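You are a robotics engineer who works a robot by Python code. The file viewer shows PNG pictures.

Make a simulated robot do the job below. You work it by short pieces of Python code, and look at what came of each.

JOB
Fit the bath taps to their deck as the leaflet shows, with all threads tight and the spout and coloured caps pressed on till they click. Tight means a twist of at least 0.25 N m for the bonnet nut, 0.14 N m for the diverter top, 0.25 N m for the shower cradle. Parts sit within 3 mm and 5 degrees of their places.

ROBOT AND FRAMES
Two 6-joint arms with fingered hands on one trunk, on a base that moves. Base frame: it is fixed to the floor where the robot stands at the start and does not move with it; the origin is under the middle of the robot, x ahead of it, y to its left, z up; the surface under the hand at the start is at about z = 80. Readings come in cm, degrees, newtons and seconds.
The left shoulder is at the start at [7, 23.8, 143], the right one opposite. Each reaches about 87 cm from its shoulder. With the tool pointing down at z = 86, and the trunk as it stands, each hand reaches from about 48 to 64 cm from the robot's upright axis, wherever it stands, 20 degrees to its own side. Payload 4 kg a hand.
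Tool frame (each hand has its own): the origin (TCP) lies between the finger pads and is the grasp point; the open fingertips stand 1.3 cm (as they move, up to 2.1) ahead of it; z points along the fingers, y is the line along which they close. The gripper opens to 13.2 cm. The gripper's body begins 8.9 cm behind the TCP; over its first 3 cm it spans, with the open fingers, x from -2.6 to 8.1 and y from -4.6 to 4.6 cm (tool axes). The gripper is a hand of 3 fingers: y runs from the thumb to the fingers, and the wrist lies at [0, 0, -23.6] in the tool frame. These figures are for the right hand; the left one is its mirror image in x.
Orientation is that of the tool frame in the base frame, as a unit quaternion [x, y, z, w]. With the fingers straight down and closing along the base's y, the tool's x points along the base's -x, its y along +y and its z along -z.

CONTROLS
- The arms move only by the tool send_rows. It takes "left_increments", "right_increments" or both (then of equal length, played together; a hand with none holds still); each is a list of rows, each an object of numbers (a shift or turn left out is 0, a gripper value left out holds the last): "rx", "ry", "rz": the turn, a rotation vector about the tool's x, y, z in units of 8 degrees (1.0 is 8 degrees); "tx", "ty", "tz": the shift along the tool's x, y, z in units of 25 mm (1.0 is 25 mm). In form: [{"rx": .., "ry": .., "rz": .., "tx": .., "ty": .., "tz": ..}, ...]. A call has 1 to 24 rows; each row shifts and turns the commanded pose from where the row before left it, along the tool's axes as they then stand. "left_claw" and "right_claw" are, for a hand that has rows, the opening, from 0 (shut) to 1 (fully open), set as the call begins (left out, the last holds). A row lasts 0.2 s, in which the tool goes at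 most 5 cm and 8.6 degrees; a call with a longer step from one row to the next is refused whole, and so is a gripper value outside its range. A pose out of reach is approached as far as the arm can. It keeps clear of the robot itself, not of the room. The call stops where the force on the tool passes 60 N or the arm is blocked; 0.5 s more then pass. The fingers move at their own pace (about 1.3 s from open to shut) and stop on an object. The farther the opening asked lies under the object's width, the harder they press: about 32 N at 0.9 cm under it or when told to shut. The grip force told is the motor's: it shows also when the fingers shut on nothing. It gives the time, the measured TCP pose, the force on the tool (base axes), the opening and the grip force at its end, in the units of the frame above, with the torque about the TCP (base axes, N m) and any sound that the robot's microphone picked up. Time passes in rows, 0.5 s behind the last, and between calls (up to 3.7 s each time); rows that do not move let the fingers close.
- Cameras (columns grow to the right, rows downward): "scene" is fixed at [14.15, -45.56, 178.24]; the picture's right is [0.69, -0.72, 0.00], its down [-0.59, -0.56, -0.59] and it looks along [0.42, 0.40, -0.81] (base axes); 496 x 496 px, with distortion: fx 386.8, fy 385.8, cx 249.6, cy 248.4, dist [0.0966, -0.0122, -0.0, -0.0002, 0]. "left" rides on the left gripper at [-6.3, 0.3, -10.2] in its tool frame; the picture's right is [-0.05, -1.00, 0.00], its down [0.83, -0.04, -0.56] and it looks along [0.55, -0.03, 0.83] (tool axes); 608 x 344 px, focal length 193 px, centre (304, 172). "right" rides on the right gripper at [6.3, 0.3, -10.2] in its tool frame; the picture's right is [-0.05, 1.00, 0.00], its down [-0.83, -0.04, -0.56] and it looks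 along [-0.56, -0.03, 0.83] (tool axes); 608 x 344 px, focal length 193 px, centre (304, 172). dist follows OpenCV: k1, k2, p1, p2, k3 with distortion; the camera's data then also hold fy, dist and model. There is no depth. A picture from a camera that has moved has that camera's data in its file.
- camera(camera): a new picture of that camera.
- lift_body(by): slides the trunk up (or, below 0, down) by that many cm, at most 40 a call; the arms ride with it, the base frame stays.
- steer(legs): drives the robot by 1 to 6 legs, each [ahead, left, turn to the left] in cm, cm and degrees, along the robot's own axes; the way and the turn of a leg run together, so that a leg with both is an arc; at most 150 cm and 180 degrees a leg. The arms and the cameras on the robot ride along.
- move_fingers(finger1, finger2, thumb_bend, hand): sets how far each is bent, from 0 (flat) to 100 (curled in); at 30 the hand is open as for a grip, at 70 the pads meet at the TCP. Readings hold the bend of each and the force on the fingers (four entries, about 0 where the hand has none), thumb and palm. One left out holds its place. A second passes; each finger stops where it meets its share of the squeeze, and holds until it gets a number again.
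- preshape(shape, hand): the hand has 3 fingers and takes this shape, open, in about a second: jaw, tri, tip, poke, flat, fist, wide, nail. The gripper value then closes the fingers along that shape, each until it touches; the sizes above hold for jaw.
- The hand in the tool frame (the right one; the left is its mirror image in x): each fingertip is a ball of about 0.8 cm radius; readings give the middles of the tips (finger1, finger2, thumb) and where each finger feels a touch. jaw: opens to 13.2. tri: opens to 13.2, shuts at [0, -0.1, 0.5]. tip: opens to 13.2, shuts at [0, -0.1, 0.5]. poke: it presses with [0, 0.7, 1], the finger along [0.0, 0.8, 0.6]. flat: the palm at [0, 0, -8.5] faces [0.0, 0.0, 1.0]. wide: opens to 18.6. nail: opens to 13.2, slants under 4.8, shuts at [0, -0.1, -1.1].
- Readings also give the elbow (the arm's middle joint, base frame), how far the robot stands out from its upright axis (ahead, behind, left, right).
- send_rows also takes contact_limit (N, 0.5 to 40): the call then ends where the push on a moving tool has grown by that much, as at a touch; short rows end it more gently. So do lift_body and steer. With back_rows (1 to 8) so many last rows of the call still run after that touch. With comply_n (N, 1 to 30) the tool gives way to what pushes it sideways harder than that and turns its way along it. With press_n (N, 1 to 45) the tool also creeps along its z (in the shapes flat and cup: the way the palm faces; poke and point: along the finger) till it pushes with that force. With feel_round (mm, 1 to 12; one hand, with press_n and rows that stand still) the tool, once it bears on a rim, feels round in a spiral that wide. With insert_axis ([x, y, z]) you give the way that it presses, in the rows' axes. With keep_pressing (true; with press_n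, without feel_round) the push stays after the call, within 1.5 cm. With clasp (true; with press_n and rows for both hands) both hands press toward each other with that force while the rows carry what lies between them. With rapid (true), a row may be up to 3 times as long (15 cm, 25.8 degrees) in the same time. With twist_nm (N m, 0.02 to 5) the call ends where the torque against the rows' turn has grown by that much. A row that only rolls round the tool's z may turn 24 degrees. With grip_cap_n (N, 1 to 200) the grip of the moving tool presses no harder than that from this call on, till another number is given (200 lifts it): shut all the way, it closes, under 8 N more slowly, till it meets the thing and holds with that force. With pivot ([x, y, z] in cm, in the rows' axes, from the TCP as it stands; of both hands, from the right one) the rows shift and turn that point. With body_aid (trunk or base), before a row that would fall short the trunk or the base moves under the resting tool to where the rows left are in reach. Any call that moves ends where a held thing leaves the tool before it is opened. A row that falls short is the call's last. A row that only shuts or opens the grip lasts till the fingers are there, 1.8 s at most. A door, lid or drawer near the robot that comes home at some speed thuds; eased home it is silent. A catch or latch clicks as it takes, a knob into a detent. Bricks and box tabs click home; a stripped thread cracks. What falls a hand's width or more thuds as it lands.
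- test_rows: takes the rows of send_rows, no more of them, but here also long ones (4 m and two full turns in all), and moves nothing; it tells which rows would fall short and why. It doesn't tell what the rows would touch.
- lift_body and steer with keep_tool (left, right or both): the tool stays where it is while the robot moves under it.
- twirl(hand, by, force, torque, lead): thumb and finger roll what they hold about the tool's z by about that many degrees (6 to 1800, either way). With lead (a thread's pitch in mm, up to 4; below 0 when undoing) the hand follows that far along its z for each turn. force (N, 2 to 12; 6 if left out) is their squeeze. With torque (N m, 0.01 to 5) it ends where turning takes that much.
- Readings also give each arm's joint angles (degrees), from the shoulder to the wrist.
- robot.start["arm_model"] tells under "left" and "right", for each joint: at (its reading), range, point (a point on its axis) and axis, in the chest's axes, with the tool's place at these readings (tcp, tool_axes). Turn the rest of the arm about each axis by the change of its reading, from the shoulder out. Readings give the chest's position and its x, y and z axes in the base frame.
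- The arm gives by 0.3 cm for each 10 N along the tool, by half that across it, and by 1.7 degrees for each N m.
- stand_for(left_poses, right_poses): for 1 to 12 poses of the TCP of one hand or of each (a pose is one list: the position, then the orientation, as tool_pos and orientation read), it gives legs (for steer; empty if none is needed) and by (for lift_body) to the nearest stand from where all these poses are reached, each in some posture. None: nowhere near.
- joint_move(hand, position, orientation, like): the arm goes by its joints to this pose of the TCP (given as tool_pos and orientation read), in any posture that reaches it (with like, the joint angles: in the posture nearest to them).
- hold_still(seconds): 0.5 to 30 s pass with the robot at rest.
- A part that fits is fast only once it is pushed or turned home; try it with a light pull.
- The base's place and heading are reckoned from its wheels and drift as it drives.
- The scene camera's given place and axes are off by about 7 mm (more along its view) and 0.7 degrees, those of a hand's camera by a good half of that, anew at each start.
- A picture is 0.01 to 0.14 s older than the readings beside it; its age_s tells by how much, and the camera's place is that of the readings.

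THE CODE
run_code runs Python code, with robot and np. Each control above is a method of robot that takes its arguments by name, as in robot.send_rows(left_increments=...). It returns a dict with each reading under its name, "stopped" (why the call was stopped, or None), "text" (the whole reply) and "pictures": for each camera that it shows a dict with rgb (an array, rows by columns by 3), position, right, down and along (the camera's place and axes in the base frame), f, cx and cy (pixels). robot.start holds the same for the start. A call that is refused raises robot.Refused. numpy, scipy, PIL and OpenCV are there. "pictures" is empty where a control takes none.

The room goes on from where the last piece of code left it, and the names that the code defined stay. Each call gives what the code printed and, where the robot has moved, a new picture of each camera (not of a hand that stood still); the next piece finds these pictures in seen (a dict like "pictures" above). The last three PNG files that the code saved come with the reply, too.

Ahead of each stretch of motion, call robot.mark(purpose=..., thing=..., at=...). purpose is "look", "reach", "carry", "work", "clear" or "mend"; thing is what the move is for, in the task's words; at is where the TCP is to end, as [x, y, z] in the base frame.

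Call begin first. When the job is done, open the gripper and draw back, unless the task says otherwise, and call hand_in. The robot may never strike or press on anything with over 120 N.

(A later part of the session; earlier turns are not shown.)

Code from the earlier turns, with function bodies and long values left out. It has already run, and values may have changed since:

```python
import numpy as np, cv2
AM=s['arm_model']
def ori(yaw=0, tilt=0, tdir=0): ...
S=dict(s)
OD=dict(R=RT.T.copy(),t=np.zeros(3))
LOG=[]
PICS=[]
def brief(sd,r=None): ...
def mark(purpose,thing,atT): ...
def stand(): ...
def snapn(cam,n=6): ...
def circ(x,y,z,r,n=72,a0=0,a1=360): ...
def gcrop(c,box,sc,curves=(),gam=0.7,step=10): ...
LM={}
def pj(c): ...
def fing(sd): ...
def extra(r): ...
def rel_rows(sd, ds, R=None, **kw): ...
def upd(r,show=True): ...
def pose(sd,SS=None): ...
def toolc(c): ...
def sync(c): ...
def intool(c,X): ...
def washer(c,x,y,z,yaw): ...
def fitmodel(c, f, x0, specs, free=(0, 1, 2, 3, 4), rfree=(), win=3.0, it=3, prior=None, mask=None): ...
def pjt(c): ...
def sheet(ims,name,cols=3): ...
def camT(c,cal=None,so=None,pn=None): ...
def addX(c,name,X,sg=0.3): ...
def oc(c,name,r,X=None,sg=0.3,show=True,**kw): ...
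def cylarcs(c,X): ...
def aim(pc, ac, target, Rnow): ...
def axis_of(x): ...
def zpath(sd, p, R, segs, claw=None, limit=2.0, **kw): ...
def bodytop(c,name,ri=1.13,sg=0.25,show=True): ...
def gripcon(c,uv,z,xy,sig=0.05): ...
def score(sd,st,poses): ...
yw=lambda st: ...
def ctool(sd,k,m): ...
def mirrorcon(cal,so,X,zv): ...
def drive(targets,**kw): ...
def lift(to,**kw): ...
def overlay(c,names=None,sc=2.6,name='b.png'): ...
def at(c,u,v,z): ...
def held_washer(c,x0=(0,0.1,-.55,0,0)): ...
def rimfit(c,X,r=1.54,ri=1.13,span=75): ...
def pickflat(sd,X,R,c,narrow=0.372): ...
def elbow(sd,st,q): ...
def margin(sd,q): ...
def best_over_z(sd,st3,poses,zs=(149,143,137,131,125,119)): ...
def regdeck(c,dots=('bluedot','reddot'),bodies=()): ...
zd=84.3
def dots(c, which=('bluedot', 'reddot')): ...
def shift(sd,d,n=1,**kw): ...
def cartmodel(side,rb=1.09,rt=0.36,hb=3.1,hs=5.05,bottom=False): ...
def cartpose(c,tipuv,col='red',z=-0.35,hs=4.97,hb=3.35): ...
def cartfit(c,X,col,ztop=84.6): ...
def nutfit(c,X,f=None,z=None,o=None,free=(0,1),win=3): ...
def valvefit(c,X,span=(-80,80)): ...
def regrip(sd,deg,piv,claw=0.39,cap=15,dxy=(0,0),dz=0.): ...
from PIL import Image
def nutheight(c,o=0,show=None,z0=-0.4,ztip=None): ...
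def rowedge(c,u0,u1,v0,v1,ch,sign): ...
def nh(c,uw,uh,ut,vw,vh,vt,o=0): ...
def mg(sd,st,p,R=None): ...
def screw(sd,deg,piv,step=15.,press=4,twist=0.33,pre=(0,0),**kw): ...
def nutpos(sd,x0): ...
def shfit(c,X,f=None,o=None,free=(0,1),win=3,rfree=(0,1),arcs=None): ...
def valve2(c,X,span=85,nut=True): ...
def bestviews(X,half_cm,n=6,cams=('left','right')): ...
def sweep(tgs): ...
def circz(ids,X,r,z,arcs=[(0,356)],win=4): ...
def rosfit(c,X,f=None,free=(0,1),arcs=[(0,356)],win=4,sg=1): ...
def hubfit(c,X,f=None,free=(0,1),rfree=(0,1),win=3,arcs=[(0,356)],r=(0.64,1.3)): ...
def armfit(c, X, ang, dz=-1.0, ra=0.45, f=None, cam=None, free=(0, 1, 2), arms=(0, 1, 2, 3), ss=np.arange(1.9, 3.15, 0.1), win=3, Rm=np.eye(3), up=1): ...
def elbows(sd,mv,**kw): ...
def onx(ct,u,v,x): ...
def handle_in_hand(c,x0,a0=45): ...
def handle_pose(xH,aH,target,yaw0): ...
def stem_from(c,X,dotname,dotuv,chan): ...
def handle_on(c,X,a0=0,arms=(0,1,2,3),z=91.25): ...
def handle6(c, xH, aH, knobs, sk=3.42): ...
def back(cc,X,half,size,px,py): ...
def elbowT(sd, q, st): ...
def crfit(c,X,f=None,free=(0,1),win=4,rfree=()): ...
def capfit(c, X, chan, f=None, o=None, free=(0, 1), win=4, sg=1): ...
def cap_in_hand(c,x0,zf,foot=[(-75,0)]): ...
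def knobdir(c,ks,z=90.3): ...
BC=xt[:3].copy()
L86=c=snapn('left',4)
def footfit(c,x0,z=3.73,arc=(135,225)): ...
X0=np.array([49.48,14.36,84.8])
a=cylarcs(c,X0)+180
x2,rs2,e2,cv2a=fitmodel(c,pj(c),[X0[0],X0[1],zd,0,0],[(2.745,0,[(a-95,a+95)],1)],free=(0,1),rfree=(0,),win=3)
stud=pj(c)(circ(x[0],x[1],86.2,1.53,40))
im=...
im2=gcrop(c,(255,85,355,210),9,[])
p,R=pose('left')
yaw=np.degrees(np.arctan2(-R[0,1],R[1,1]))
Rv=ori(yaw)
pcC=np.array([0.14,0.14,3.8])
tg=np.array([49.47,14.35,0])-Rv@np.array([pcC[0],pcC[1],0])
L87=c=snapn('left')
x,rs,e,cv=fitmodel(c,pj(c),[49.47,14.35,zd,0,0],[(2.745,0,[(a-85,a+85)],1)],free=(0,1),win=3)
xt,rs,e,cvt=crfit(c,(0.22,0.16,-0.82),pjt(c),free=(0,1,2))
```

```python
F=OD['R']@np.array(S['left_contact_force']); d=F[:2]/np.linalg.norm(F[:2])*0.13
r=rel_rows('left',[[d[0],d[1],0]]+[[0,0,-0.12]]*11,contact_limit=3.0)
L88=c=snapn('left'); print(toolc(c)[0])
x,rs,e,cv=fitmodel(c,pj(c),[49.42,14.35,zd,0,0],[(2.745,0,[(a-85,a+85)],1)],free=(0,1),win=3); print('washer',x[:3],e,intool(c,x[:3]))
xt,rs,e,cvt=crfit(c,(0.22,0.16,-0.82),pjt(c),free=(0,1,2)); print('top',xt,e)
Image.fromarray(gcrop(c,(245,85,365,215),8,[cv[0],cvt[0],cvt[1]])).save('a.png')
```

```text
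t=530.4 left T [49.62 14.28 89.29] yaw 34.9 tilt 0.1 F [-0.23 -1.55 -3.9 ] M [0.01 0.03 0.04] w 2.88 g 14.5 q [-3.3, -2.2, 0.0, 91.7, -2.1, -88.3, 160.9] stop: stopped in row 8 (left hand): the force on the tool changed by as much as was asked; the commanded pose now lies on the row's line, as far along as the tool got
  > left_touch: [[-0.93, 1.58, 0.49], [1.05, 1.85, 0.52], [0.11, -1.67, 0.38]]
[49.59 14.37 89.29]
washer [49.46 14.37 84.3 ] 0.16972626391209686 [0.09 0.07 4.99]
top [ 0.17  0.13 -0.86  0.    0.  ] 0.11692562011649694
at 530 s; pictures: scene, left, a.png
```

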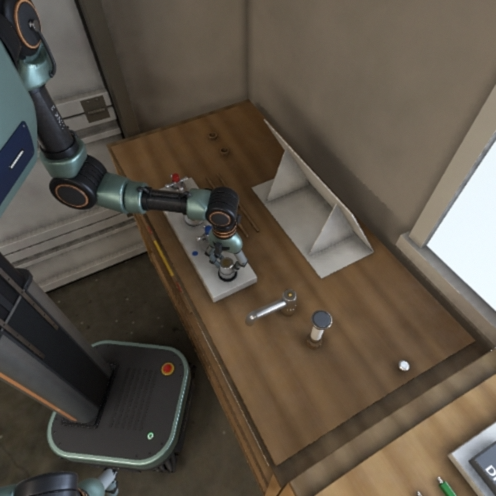

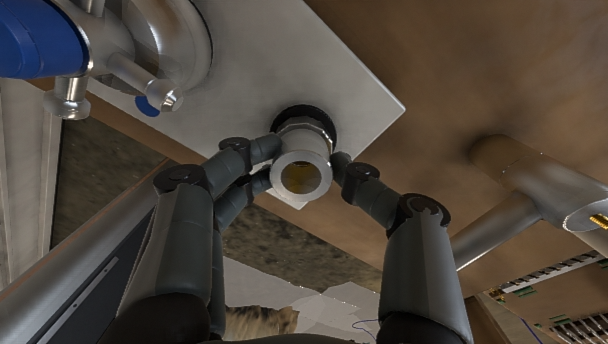

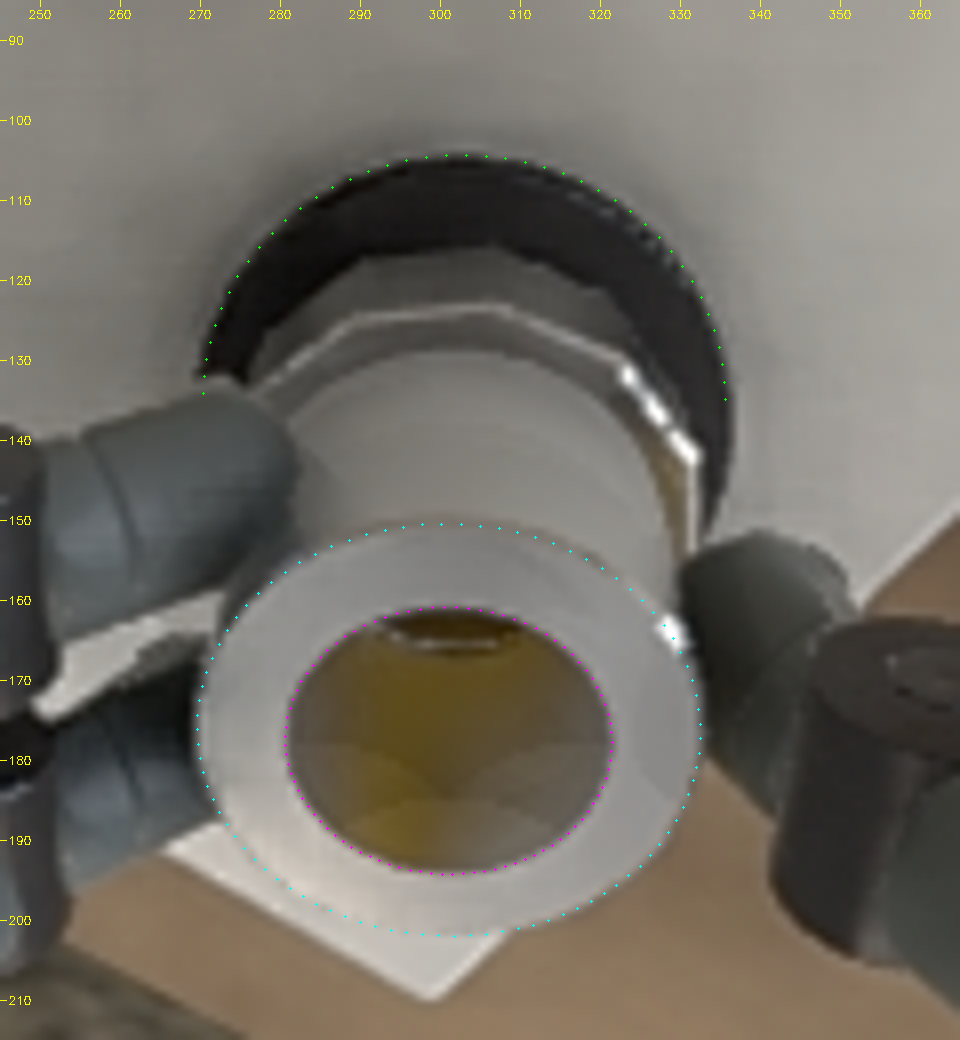

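```python
piv=(0.13,0.11)
mark('work','shower cradle',pose('left')[0]-[0,0,0.6])
r=screw('left',326,piv,step=15.,press=4,twist=0.18)
L89=c=snapn('left'); print(toolc(c)[0]); fing('left')
a=cylarcs(c,[49.45,14.36,zd])+180
x,rs,e,cv=fitmodel(c,pj(c),[49.45,14.36,zd,0,0],[(2.745,0,[(a-85,a+85)],1)],free=(0,1),win=3); print('washer',x[:3],e,intool(c,x[:3]))
xt,rs,e,cvt=crfit(c,(0.17,0.13,-0.86),pjt(c),free=(0,1,2)); print('top',xt,e,'z',toolc(c)[0][2]-xt[2])
Image.fromarray(gcrop(c,(245,85,365,215),8,[cv[0],cvt[0],cvt[1]])).save('a.png')
```

```text
t=535.2 left T [49.62 14.43 89.08] yaw 68.6 tilt 0.0 F [-1.91  2.01  1.5 ] M [0.03 0.04 0.05] w 3.02 g 15.2 q [-3.2, -2.1, 0.0, 91.1, -2.1, -87.9, -165.3] stop: None
  > left_touch: [[-0.87, 1.7, 0.4], [0.97, 1.77, 0.53], [0.11, -1.71, 0.44]]
  turned 326, sank 0.21
[49.6  14.27 89.11]
  tips [[-1.32, 2.08, 0.35], [1.15, 2.25, 0.5], [-0.06, -2.36, 0.47]] ff [7.2, 8.8, 0.0, 0.0, 13.4, 0.1] bend [62.0, 61.0, 61.0]
washer [49.46 14.17 84.3 ] 0.10446848784587923 [0.14 0.08 4.81]
top [ 0.16  0.15 -0.96  0.    0.  ] 0.11287092414070218 z 90.06841016827406
at 535 s; pictures: scene, left, a.png
```

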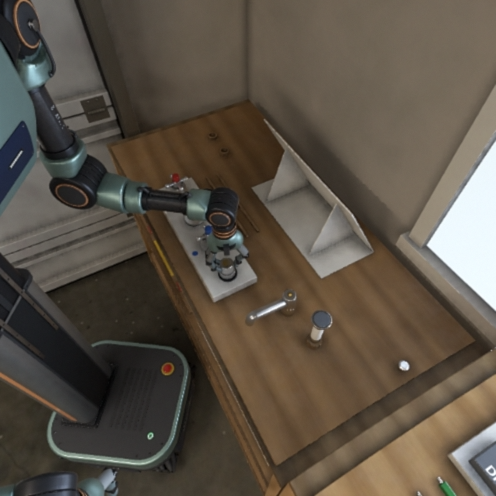

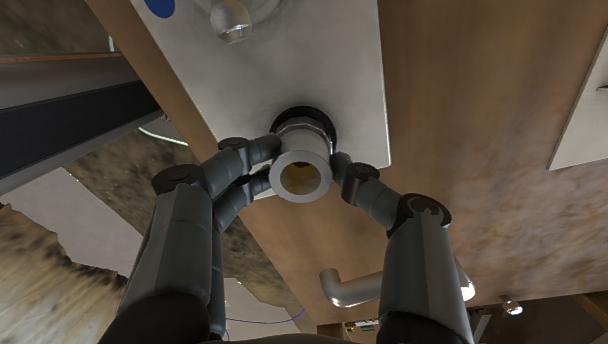

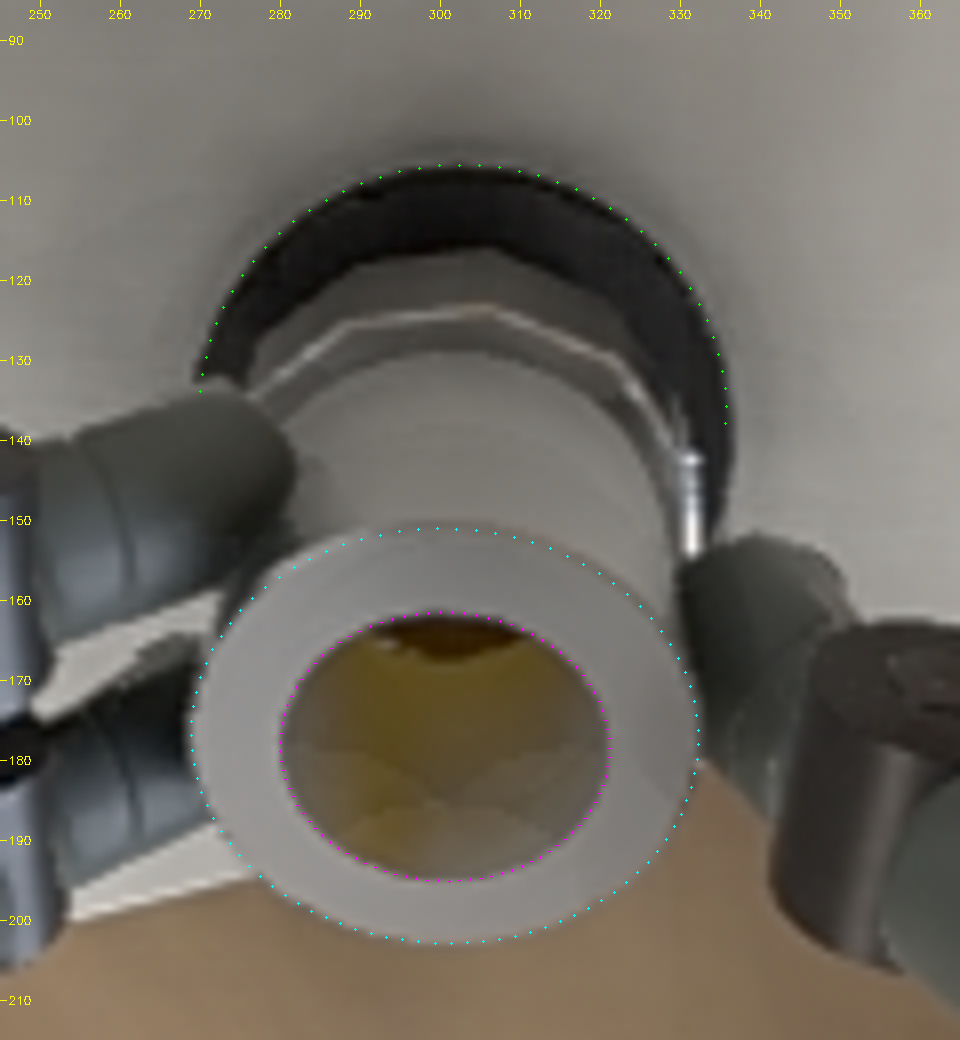

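```python
def cstate(name=None):
    global c
    c=snapn('left',4); a=cylarcs(c,[49.45,14.3,zd])+180
    x,rs,e,cv=fitmodel(c,pj(c),[49.45,14.3,zd,0,0],[(2.745,0,[(a-85,a+85)],1)],free=(0,1),win=4); print('washer',x[:3],round(e,2),intool(c,x[:3]))
    xt,rs,e,cvt=crfit(c,(0.16,0.14,-0.95),pjt(c),free=(0,1,2)); print('top',xt[:3],round(e,2),'z %.2f'%(toolc(c)[0][2]-xt[2]))
    return gcrop(c,(245,85,365,215),5,[cv[0],cvt[0],cvt[1]])
piv=(0.14,0.11)
r=regrip('left',326,piv,claw=0.39,cap=15,dz=0.12)
ims=[cstate()]
if not r['stopped']:
    r=screw('left',326,piv,step=15.,press=4,twist=0.18); ims.append(cstate())
sheet(ims,'a.png',2)
```

```text
t=540.5 left T [49.73 14.44 88.97] yaw 35.0 tilt 0.1 F [-0.09  0.29 -0.1 ] M [0.01 0.   0.02] w 5.09 g 0.0 q [-3.2, -2.1, 0.0, 91.0, -2.0, -87.6, 161.2] stop: None
t=542.3 left T [49.78 14.4  88.95] yaw 35.0 tilt 0.2 F [0.1  0.35 0.  ] M [0.   0.   0.01] w 2.92 g 15.0 q [-3.1, -2.1, 0.0, 91.0, -2.0, -87.6, 161.2] stop: None
  > left_touch: [[-0.98, 1.68, 0.49], [1.14, 1.9, 0.42], [0.11, -1.64, 0.36]]
  tips [[-1.19, 2.22, 0.48], [1.25, 2.48, 0.54], [-0.05, -2.24, 0.41]] ff [5.7, 7.2, 0.1, 0.0, 13.9, 0.0] bend [62.0, 60.0, 62.0]
washer [49.53 14.28 84.3 ] 0.14 [0.19 0.17 4.69]
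top [ 0.28  0.21 -1.02] 0.12 z 90.01
t=547.2 left T [49.66 14.49 88.69] yaw 68.9 tilt 0.2 F [-0.38  0.51  2.3 ] M [-0.01  0.02  0.05] w 3.01 g 14.4 q [-3.3, -1.8, 0.0, 90.7, -1.6, -87.1, -165.1] stop: None
  > left_touch: [[-0.95, 1.64, 0.51], [0.95, 1.89, 0.5], [0.03, -1.63, 0.42]]
  turned 326, sank 0.26
washer [49.52 14.35 84.3 ] 0.12 [0.23 0.16 4.48]
top [ 0.29  0.21 -1.11] 0.11 z 89.89
at 547 s; pictures: scene, left, a.png
```

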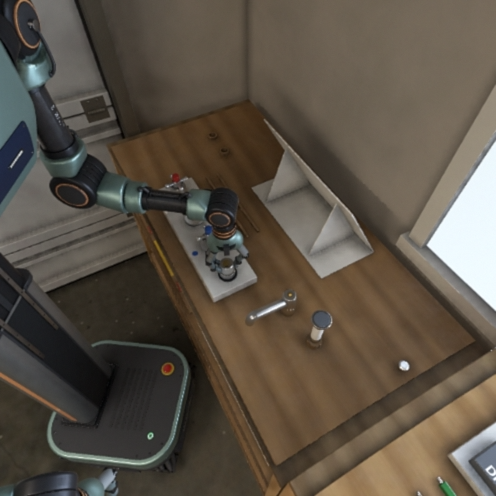

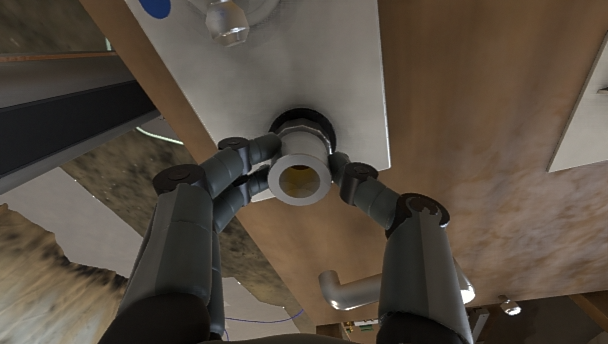

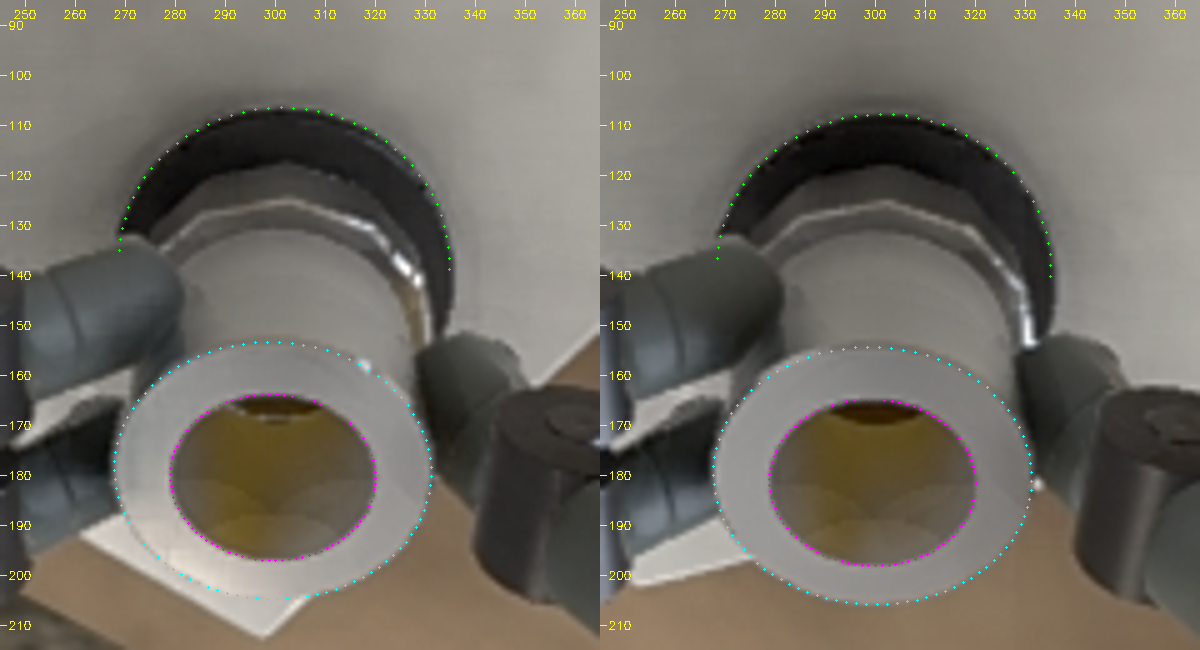

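```python
def restroke(real,want=(0.12,0.13),dz=0.3,twist=0.18):
    global r
    R=pose('left')[1]; d=R@np.array([real[0]-want[0],real[1]-want[1],0])
    r=regrip('left',326,want,claw=0.39,cap=15,dxy=d[:2],dz=dz)
    ims=[cstate()]
    if not r['stopped']:
        r=screw('left',326,want,step=15.,press=4,twist=twist); ims.append(cstate())
    sheet(ims,'a.png',2)
restroke((0.25,0.17),dz=0.35)
```

```text
t=551.7 left T [49.79 14.14 88.95] yaw 35.2 tilt 0.3 F [ 0.35 -0.1  -0.6 ] M [-0.03  0.01 -0.03] w 5.12 g 0.1 q [-3.0, -2.1, 0.0, 90.8, -1.9, -87.6, 161.2] stop: None
t=553.8 left T [49.81 14.16 88.94] yaw 35.1 tilt 0.3 F [-0.47  0.79  0.8 ] M [ 0.07 -0.01  0.  ] w 2.99 g 12.5 q [-3.0, -2.1, 0.0, 90.8, -1.9, -87.6, 161.1] stop: None
  > left_touch: [[-0.89, 1.74, 0.51], [1.01, 1.88, 0.47], [0.14, -1.61, 0.46]]
  tips [[-1.23, 2.16, 0.5], [1.19, 2.53, 0.5], [0.03, -2.17, 0.39]] ff [5.2, 6.2, 0.0, 0.0, 11.0, 0.0] bend [61.0, 60.0, 62.0]
washer [49.54 14.43 84.3 ] 0.09 [0.07 0.19 4.54]
top [ 0.19  0.22 -0.91] 0.12 z 89.75
t=558.6 left T [49.74 14.38 88.76] yaw 68.8 tilt 0.1 F [-1.62  3.05  4.  ] M [0.01 0.07 0.01] w 2.97 g 15.3 q [-3.0, -2.0, 0.0, 90.4, -1.9, -87.3, -165.1] stop: None
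  > left_touch: [[-0.95, 1.73, 0.45], [1.09, 1.95, 0.48], [0.1, -1.59, 0.45]]
  turned 326, sank 0.18
washer [49.43 14.4  84.3 ] 0.07 [0.13 0.13 4.37]
top [ 0.19  0.19 -0.97] 0.11 z 89.64
at 559 s; pictures: scene, a.png
```

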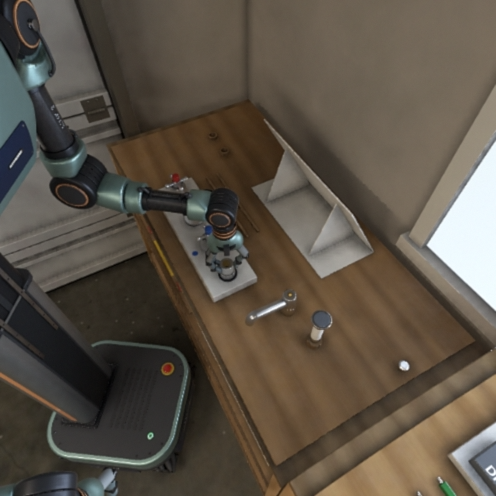

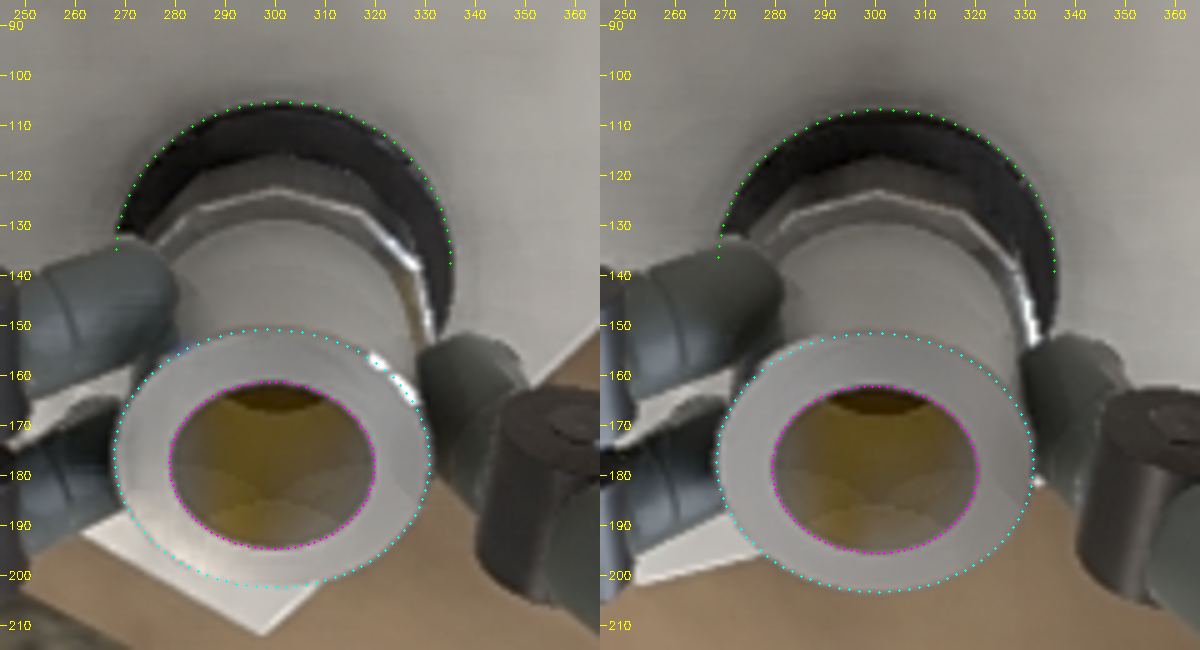

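```python
restroke((0.17,0.19),want=(0.15,0.16),dz=0.3,twist=0.15)
```

```text
t=563.1 left T [49.79 14.18 88.78] yaw 35.1 tilt 0.2 F [ 1.04 -0.61 -0.5 ] M [-0.04  0.02  0.  ] w 5.06 g 0.1 q [-3.0, -2.4, 0.0, 90.6, -2.4, -87.4, 161.1] stop: None
t=564.9 left T [49.78 14.22 88.75] yaw 34.9 tilt 0.1 F [-1.19  1.08 -0.1 ] M [ 0.02 -0.02  0.05] w 3.01 g 14.9 q [-3.0, -2.4, 0.0, 90.5, -2.4, -87.4, 160.9] stop: None
  > left_touch: [[-0.87, 1.69, 0.47], [0.99, 1.87, 0.54], [0.14, -1.64, 0.37]]
  tips [[-1.23, 2.19, 0.53], [1.21, 2.53, 0.53], [0.04, -2.23, 0.39]] ff [6.3, 8.2, 0.0, 0.0, 12.0, 0.0] bend [62.0, 60.0, 61.0]
washer [49.4  14.36 84.3 ] 0.12 [0.06 0.17 4.5 ]
top [ 0.14  0.22 -0.9 ] 0.13 z 89.69
t=567.6 left T [49.16 13.7  88.69] yaw -102.7 tilt 0.3 F [-2.72 -3.93  0.5 ] M [-0.01  0.04 -0.17] w 2.89 g 14.8 q [-3.4, -3.1, 0.0, 90.7, -2.8, -87.0, 23.4] stop: stopped in row 11 (left hand): the torque grew by the amount asked; the commanded pose is now the measured one
  > left_touch: [[-0.8, 1.5, 0.39], [1.04, 1.96, 0.46], [0.07, -1.73, 0.41]]
  turned 138, sank 0.06
washer [49.38 14.52 84.3 ] 0.11 [0.61 0.19 4.5 ]
top [ 0.58  0.13 -0.97] 0.11 z 89.77
at 568 s; pictures: scene, left, a.png
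```

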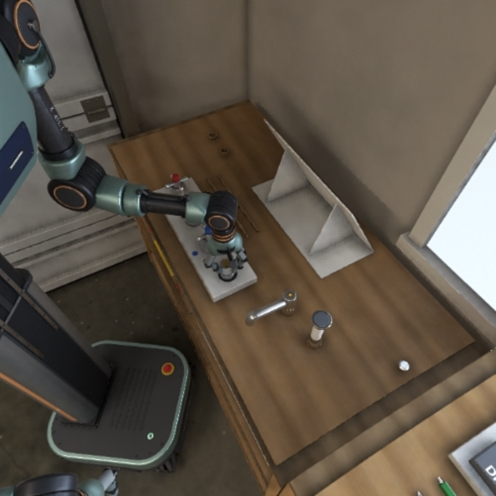

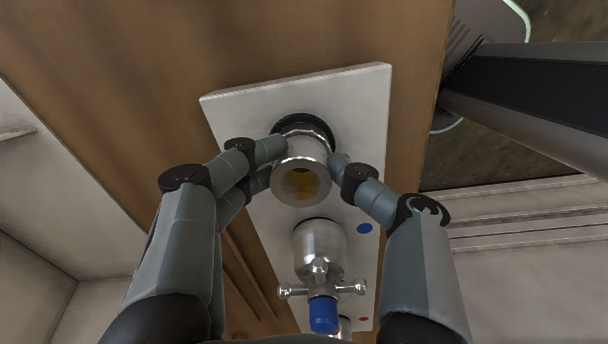

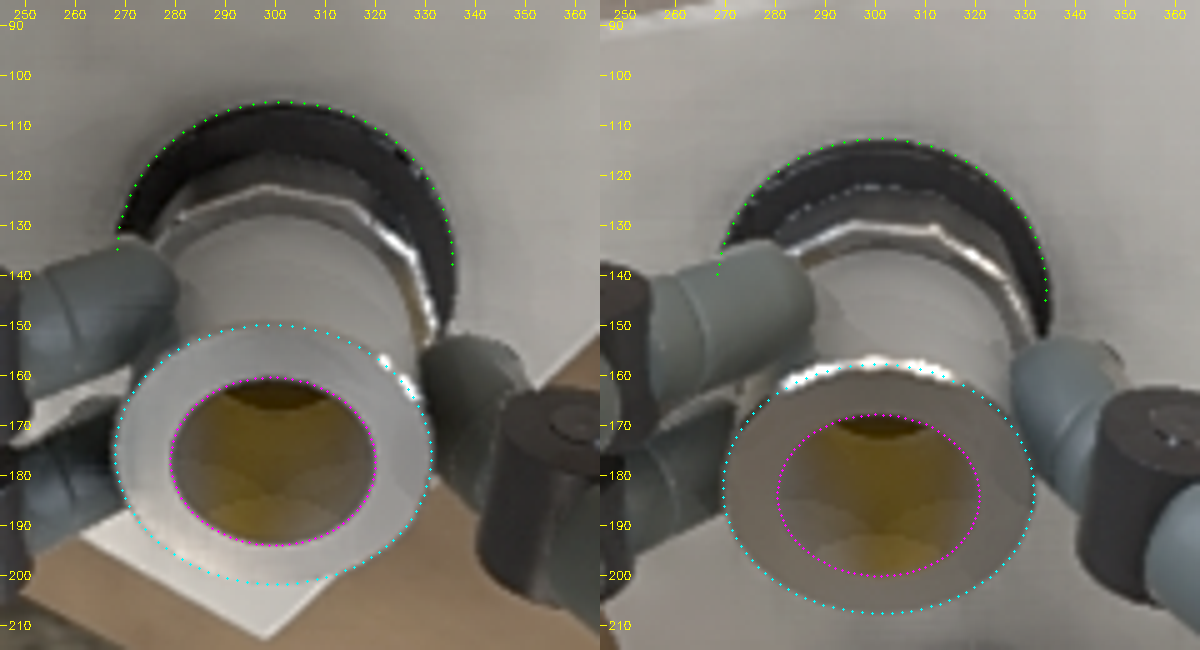

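```python
print(len(LOG),type(LOG[0]))
for r_ in LOG:
    d=r_ if isinstance(r_,dict) else None
    if d is None: break
    for sd in ('left','right'):
        if sd+'_moment' in d and abs(d[sd+'_moment'][2])>0.11 and d.get('stopped') is not None or (sd+'_moment' in d and abs(d[sd+'_moment'][2])>0.2):
            print(round(d['time'],1),sd,d[sd+'_moment'],d[sd+'_contact_force'],d[sd+'_joint angles'][6],d[sd+'_finger_force'],str(d.get('stopped'))[:70])
print(r['text'])
```

```text
402 <class 'dict'>
225.3 left [0.0, 0.05, 0.21] [-2.4, -6.0, 1.7] -156.2 15.2 None
232.1 left [0.02, 0.03, 0.17] [-0.7, -2.7, 0.1] -79.7 31.4 stopped in row 6 (left hand): the torque grew by the amount asked; the
234.2 left [-0.02, 0.02, 0.4] [2.6, -1.4, 0.6] -83.3 32.3 None
300.6 right [0.02, -0.02, -0.13] [-1.9, 1.2, -0.2] 17.4 20.1 stopped in row 17 (right hand): the torque grew by the amount asked; t
305.6 right [-0.01, -0.02, 0.23] [1.7, 1.4, -0.8] 42.2 32.2 stopped in row 10 (right hand): the torque grew by the amount asked; t
307.4 right [0.0, 0.01, 0.42] [-1.1, 1.9, 0.3] 44.5 31.8 None
567.6 left [0.0, 0.04, -0.17] [-3.8, -2.9, 0.5] 23.4 14.8 stopped in row 11 (left hand): the torque grew by the amount asked; th
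time: 567.6
left_tool_pos: [50.46, -1.53, 88.69]
left_orientation: [0.869, 0.495, -0.001, 0.002]
left_contact_force: [-3.8, -2.9, 0.5]
left_moment: [0.0, 0.04, -0.17]
left_gripper_width: 2.89
left_finger_force: 14.8
left_shape: tip
left_bend: [65.0, 60.0, 61.0]
left_finger forces: [8.1, 8.0, 0.0, 0.0, 12.5, 0.1]
left_fingertips: [[-1.15, 1.73, 0.47], [1.16, 2.39, 0.56], [0.04, -2.23, 0.39]]
left_touch: [[-0.8, 1.5, 0.39], [1.04, 1.96, 0.46], [0.07, -1.73, 0.41]]
left_joint angles: [-3.4, -3.1, 0.0, 90.7, -2.8, -87.0, 23.4]
left_elbow: [32.34, 24.45, 116.8]
right_tool_pos: [-2.69, -25.39, 96.47]
right_orientation: [0.869, -0.494, -0.001, 0.0]
right_contact_force: [0.5, 0.1, -0.1]
right_moment: [-0.02, -0.04, -0.01]
right_gripper_width: 5.5
right_finger_force: 0.0
right_shape: tip
right_bend: [53.0, 53.0, 54.0]
right_finger forces: [0.0, 0.0, 0.0, 0.0, 0.0, 0.1]
right_fingertips: [[1.15, 3.5, 0.47], [-1.21, 3.56, 0.49], [0.0, -3.61, 0.49]]
right_joint angles: [-28.5, 36.7, 0.0, 119.2, 31.7, -85.9, 112.2]
right_elbow: [-26.6, -5.24, 124.98]
left joints allow a turn about the tool's z of: [190.0, -140.0]
trunk travel left (down, up): [-93.6, 0.4]
robot x, y, heading: [9.77, 17.86, -53.8]
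stands out: [45.9, 27.1, 29.3, 50.6]
chest position: [9.54, 17.8, 148.94]
chest axes: [[0.5865, -0.8099, -0.0011], [0.8099, 0.5865, 0.0015], [-0.0005, -0.0018, 1.0]]
stops so far: 1
stopped in row 11 (left hand): the torque grew by the amount asked; the commanded pose is now the measured one
at 568 s; pictures: none, as the robot has not moved
```

```python
R=pose('left')[1]
r=upd(robot.send_rows(left_increments=[dict(tx=0.),dict(tx=0.47/2.5,ty=0.03/2.5,tz=-0.1/2.5),dict(tx=0.)],left_claw=0.31,grip_cap_n=200)); brief('left',r)
ims=[cstate()]
sheet(ims,'a.png',1)
```

```text
t=570.1 left T [49.34 14.54 88.79] yaw -102.0 tilt 0.3 F [-0.26 -0.5  -0.1 ] M [0.   0.02 0.02] w 4.11 g 0.1 q [-3.9, -2.2, 0.0, 91.3, -2.0, -87.3, 23.9] stop: None
washer [49.31 14.46 84.3 ] 0.17 [-0.17  0.21  4.59]
top [-0.18  0.14 -0.9 ] 0.12 z 89.80
at 570 s; pictures: scene, left, a.png
```

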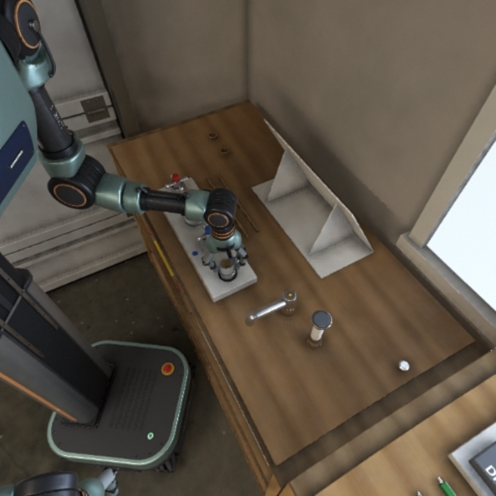

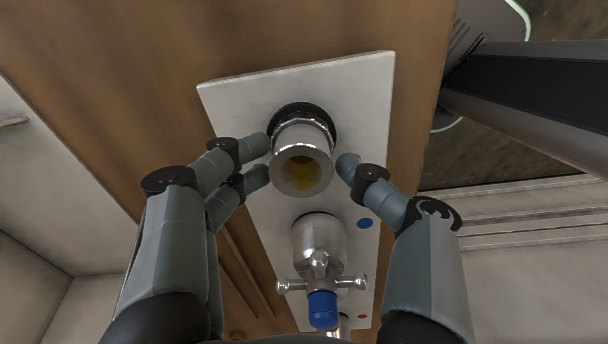

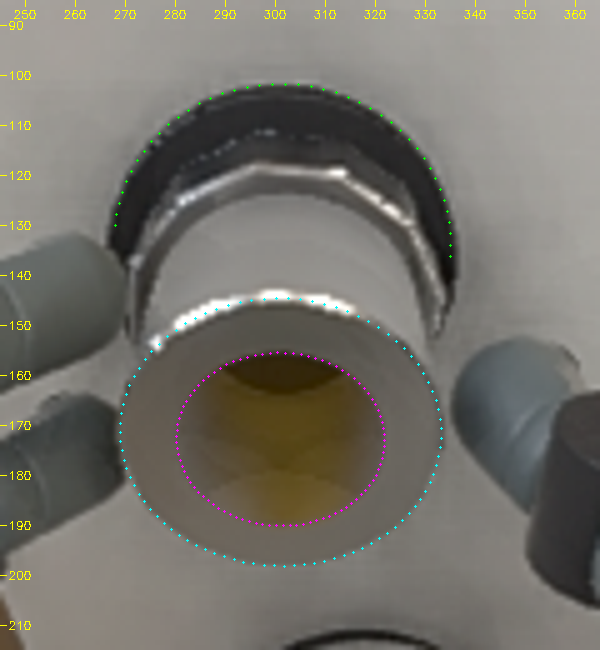

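```python
r=upd(robot.send_rows(left_increments=[dict(tx=-0.2/2.5,ty=0.05/2.5),dict(tx=0.),dict(tx=0.),dict(tx=0.)],left_claw=0.0,grip_cap_n=32)); brief('left',r); extra(r); fing('left')
ims=[cstate()]
r=screw('left',54,(0.05,0.12),step=3.,press=None,twist=0.30)
ims.append(cstate()); sheet(ims,'a.png',2)
```

```text
t=571.3 left T [49.3  14.3  88.63] yaw -101.9 tilt 0.3 F [-1.27 -0.62  0.2 ] M [-0.01 -0.08  0.06] w 2.86 g 32.2 q [-3.6, -2.4, 0.0, 90.8, -2.2, -87.1, 24.0] stop: None
  > left_touch: [[-0.92, 1.63, 0.48], [0.96, 1.72, 0.45], [0.08, -1.67, 0.36]]
  tips [[-1.19, 2.1, 0.56], [1.24, 2.18, 0.51], [0.04, -2.26, 0.38]] ff [14.0, 15.6, 0.0, 0.0, 30.1, 0.0] bend [62.0, 61.0, 61.0]
washer [49.39 14.35 84.3 ] 0.12 [0.06 0.17 4.41]
top [ 0.08  0.1  -1.  ] 0.13 z 89.71
t=572.6 left T [49.28 14.3  88.63] yaw -107.9 tilt 0.5 F [-0.85  0.99  0.2 ] M [-0.02 -0.02  0.27] w 2.86 g 31.8 q [-3.9, -2.7, 0.0, 91.1, -2.9, -86.7, 18.2] stop: stopped in row 3 (left hand): the torque grew by the amount asked; the commanded pose is now the measured one
  > left_touch: [[-1.02, 1.56, 0.51], [1.01, 1.68, 0.47], [0.07, -1.8, 0.42]]
  turned 6, sank 0.00
washer [49.37 14.32 84.3 ] 0.09 [0.02 0.15 4.21]
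top [ 0.11  0.12 -0.99] 0.16 z 89.49
at 573 s; pictures: scene, left, a.png
```

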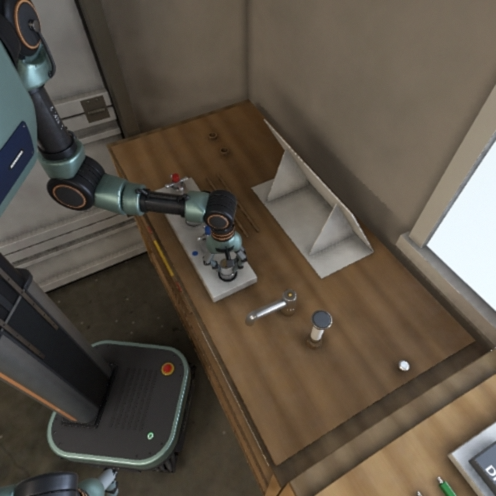

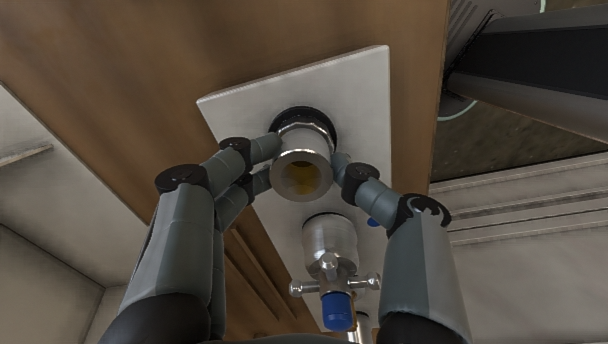

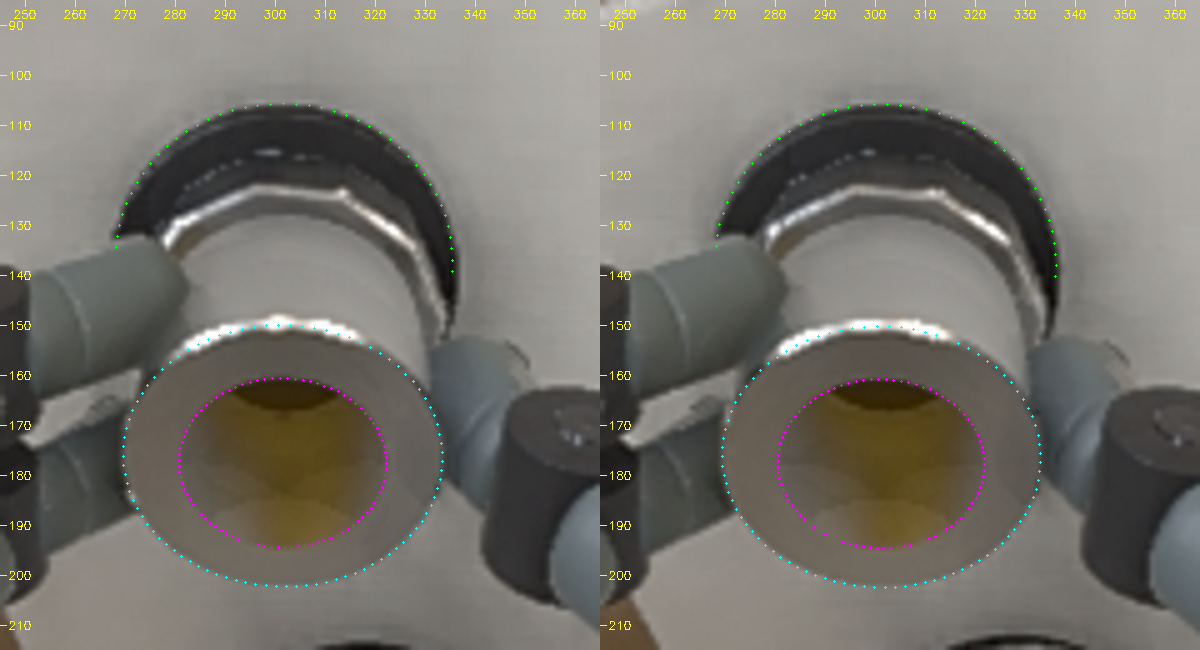

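```python
r=upd(robot.send_rows(left_increments=[dict(rz=0.8/8)]*3+[dict(tx=0.)]*2,pivot=[0.05,0.12,0.],twist_nm=0.18)); brief('left',r); extra(r)
print([l for l in r['text'].split('\n') if 'mean' in l])
ims=[cstate()]; L90=c; sheet(ims,'a.png',1)
```

```text
t=573.8 left T [49.27 14.3  88.63] yaw -109.0 tilt 0.5 F [-1.18 -0.91  0.  ] M [-0.02 -0.01  0.32] w 2.86 g 32.3 q [-3.8, -2.8, 0.0, 91.1, -3.2, -86.8, 17.0] stop: stopped in row 4 (left hand): the torque grew by the amount asked; the commanded pose is now the measured one
  > left_touch: [[-1.03, 1.64, 0.49], [0.95, 1.77, 0.5], [0.04, -1.77, 0.41]]
[]
washer [49.28 14.39 84.3 ] 0.11 [0.05 0.15 4.37]
top [ 0.11  0.12 -0.99] 0.14 z 89.65
at 574 s; pictures: scene, a.png
```

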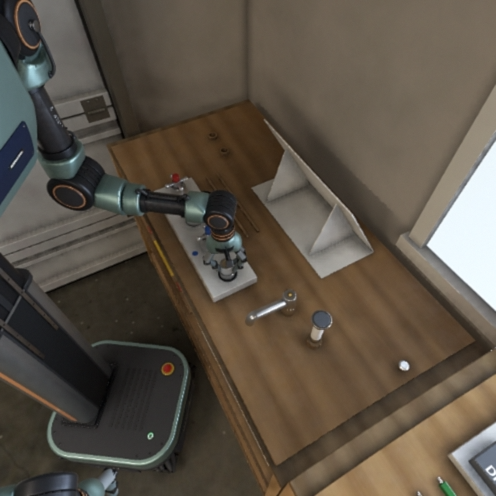

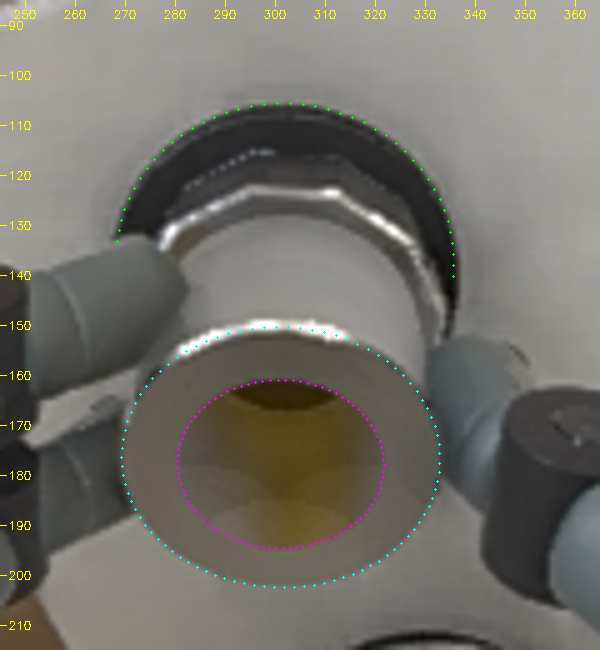

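```python
print('BC',BC); print(stand())
print({k:np.round(v,2).tolist() for k,v in LM.items()})
print(AM['left']['range'])
```

```text
BC [ 66.99 -11.67  82.83]
(np.float64(4.478423453799275), np.float64(19.593307300123243), np.float64(-36.0953226280109), 148.98)
{'bluedot': [44.18, 25.47, 84.32], 'cold': [49.38, 25.43, 87.29], 'dFL': [56.54, 55.21, 84.27], 'dFLb': [56.45, 55.08, 81.21], 'dFR': [56.21, 9.51, 84.27], 'dFRb': [56.29, 9.74, 81.21], 'dNL': [42.71, 55.29, 84.27], 'dNLb': [42.62, 55.04, 81.21], 'dNR': [42.35, 9.43, 84.27], 'dNRb': [42.4, 9.74, 81.21], 'h1': [83.38, 80.11, 83.33], 'h2': [89.46, 59.43, 83.33], 'hot': [49.58, 49.43, 87.29], 'nutL': [54.02, 60.21, 82.8], 'nutR': [78.65, -8.02, 82.8], 'pBL': [92.76, 43.25, 81.41], 'pBR': [92.54, 1.37, 81.41], 'pTL': [77.58, 43.38, 107.6], 'reddot': [44.35, 49.46, 84.32], 'redtip': [73.72, 74.27, 89.55], 'sNL': [73.51, 43.37, 81.41], 'sNR': [73.35, 1.42, 81.41], 'shL': [79.83, 54.73, 85.42], 'shR': [60.35, -27.52, 85.42], 'spig': [49.46, 37.43, 89.75], 'stud': [49.29, 14.47, 86.22], 'tNL': [38.2, 87.39, 81.21], 'tNR': [37.21, -32.22, 81.21], 'wA': [44.81, -27.0, 81.43], 'wB': [52.53, -11.16, 81.43], 'wD': [55.55, 79.9, 81.66], 'wD2': [46.9, 79.9, 81.66], 'wD3': [46.88, 79.92, 81.66], 'bluecap': [66.96, -11.62, 82.41], 'div': [75.3, -29.58, 83.48], 'pin': [59.0, -2.56, 91.18], 'redcap': [68.85, -5.2, 82.41], 'wC': [66.93, 2.1, 81.43], 'redc': [73.63, 74.36, 84.35], 'bluec': [73.59, 64.26, 84.35]}
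[[-66.0, 170.0], [-23.0, 147.0], [0.0, 0.0], [2.0, 144.0], [-164.0, 164.0], [-115.0, 115.0], [-172.0, 172.0]]
at 574 s; pictures: none, as the robot has not moved
```

```python
byid={p['id']:p for p in PICS}
bv=bestviews([57,-2.6,86],3); print([(round(a),round(b),i,byid[i]['cam'],byid[i]['stand']) for a,b,i in bv[:24]])
ims=[]; used=[]
for d,z,i in bv:
    cc=byid[i]; pos=camT(cc)['position']
    if any(np.linalg.norm(pos-u)<3 for u in used): continue
    used.append(pos)
    pts=np.array([[59,-2.6,81.2],[59,-2.6,91.3],[47.5,-2,86],[47.5,-2,89.5]]); uv=pj(cc)(pts); m=uv.mean(0); h=int(min(max(np.abs(uv-m).max()*1.3,30),130))
    b=(int(m[0]-h),int(m[1]-h),int(m[0]+h),int(m[1]+h)); im=gcrop(cc,b,620/(2*h),[pj(cc)(circ(59,-2.6,90.3,1.62,30)),pj(cc)(circ(59,-2.6,81.25,1.62,30))],step=20); im=cv2.resize(im,(620,620)); cv2.putText(im,'%d %s'%(i,np.round(pos)),(30,600),0,0.6,(255,255,255),2); ims.append(im)
    if len(ims)==9: break
sheet(ims,'a.png',3)
```

```text
[(11, 6, 44, 'right', 2), (11, 6, 41, 'right', 2), (11, 7, 42, 'right', 2), (11, 6, 35, 'right', 2), (12, 7, 43, 'right', 2), (12, 8, 45, 'right', 2), (12, 7, 33, 'right', 2), (12, 8, 40, 'right', 2), (14, 8, 148, 'right', 9), (15, 9, 150, 'right', 9), (19, 15, 38, 'right', 2), (19, 14, 158, 'right', 9), (20, 16, 157, 'right', 9), (21, 17, 159, 'right', 9), (24, 17, 47, 'right', 2), (25, 17, 173, 'left', 10), (25, 17, 171, 'left', 10), (25, 17, 169, 'left', 10), (25, 18, 46, 'right', 2), (25, 17, 167, 'left', 10), (25, 18, 166, 'left', 10), (26, 19, 165, 'left', 10), (27, 22, 168, 'left', 10), (27, 22, 172, 'left', 10)]
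at 574 s; pictures: a.png
```

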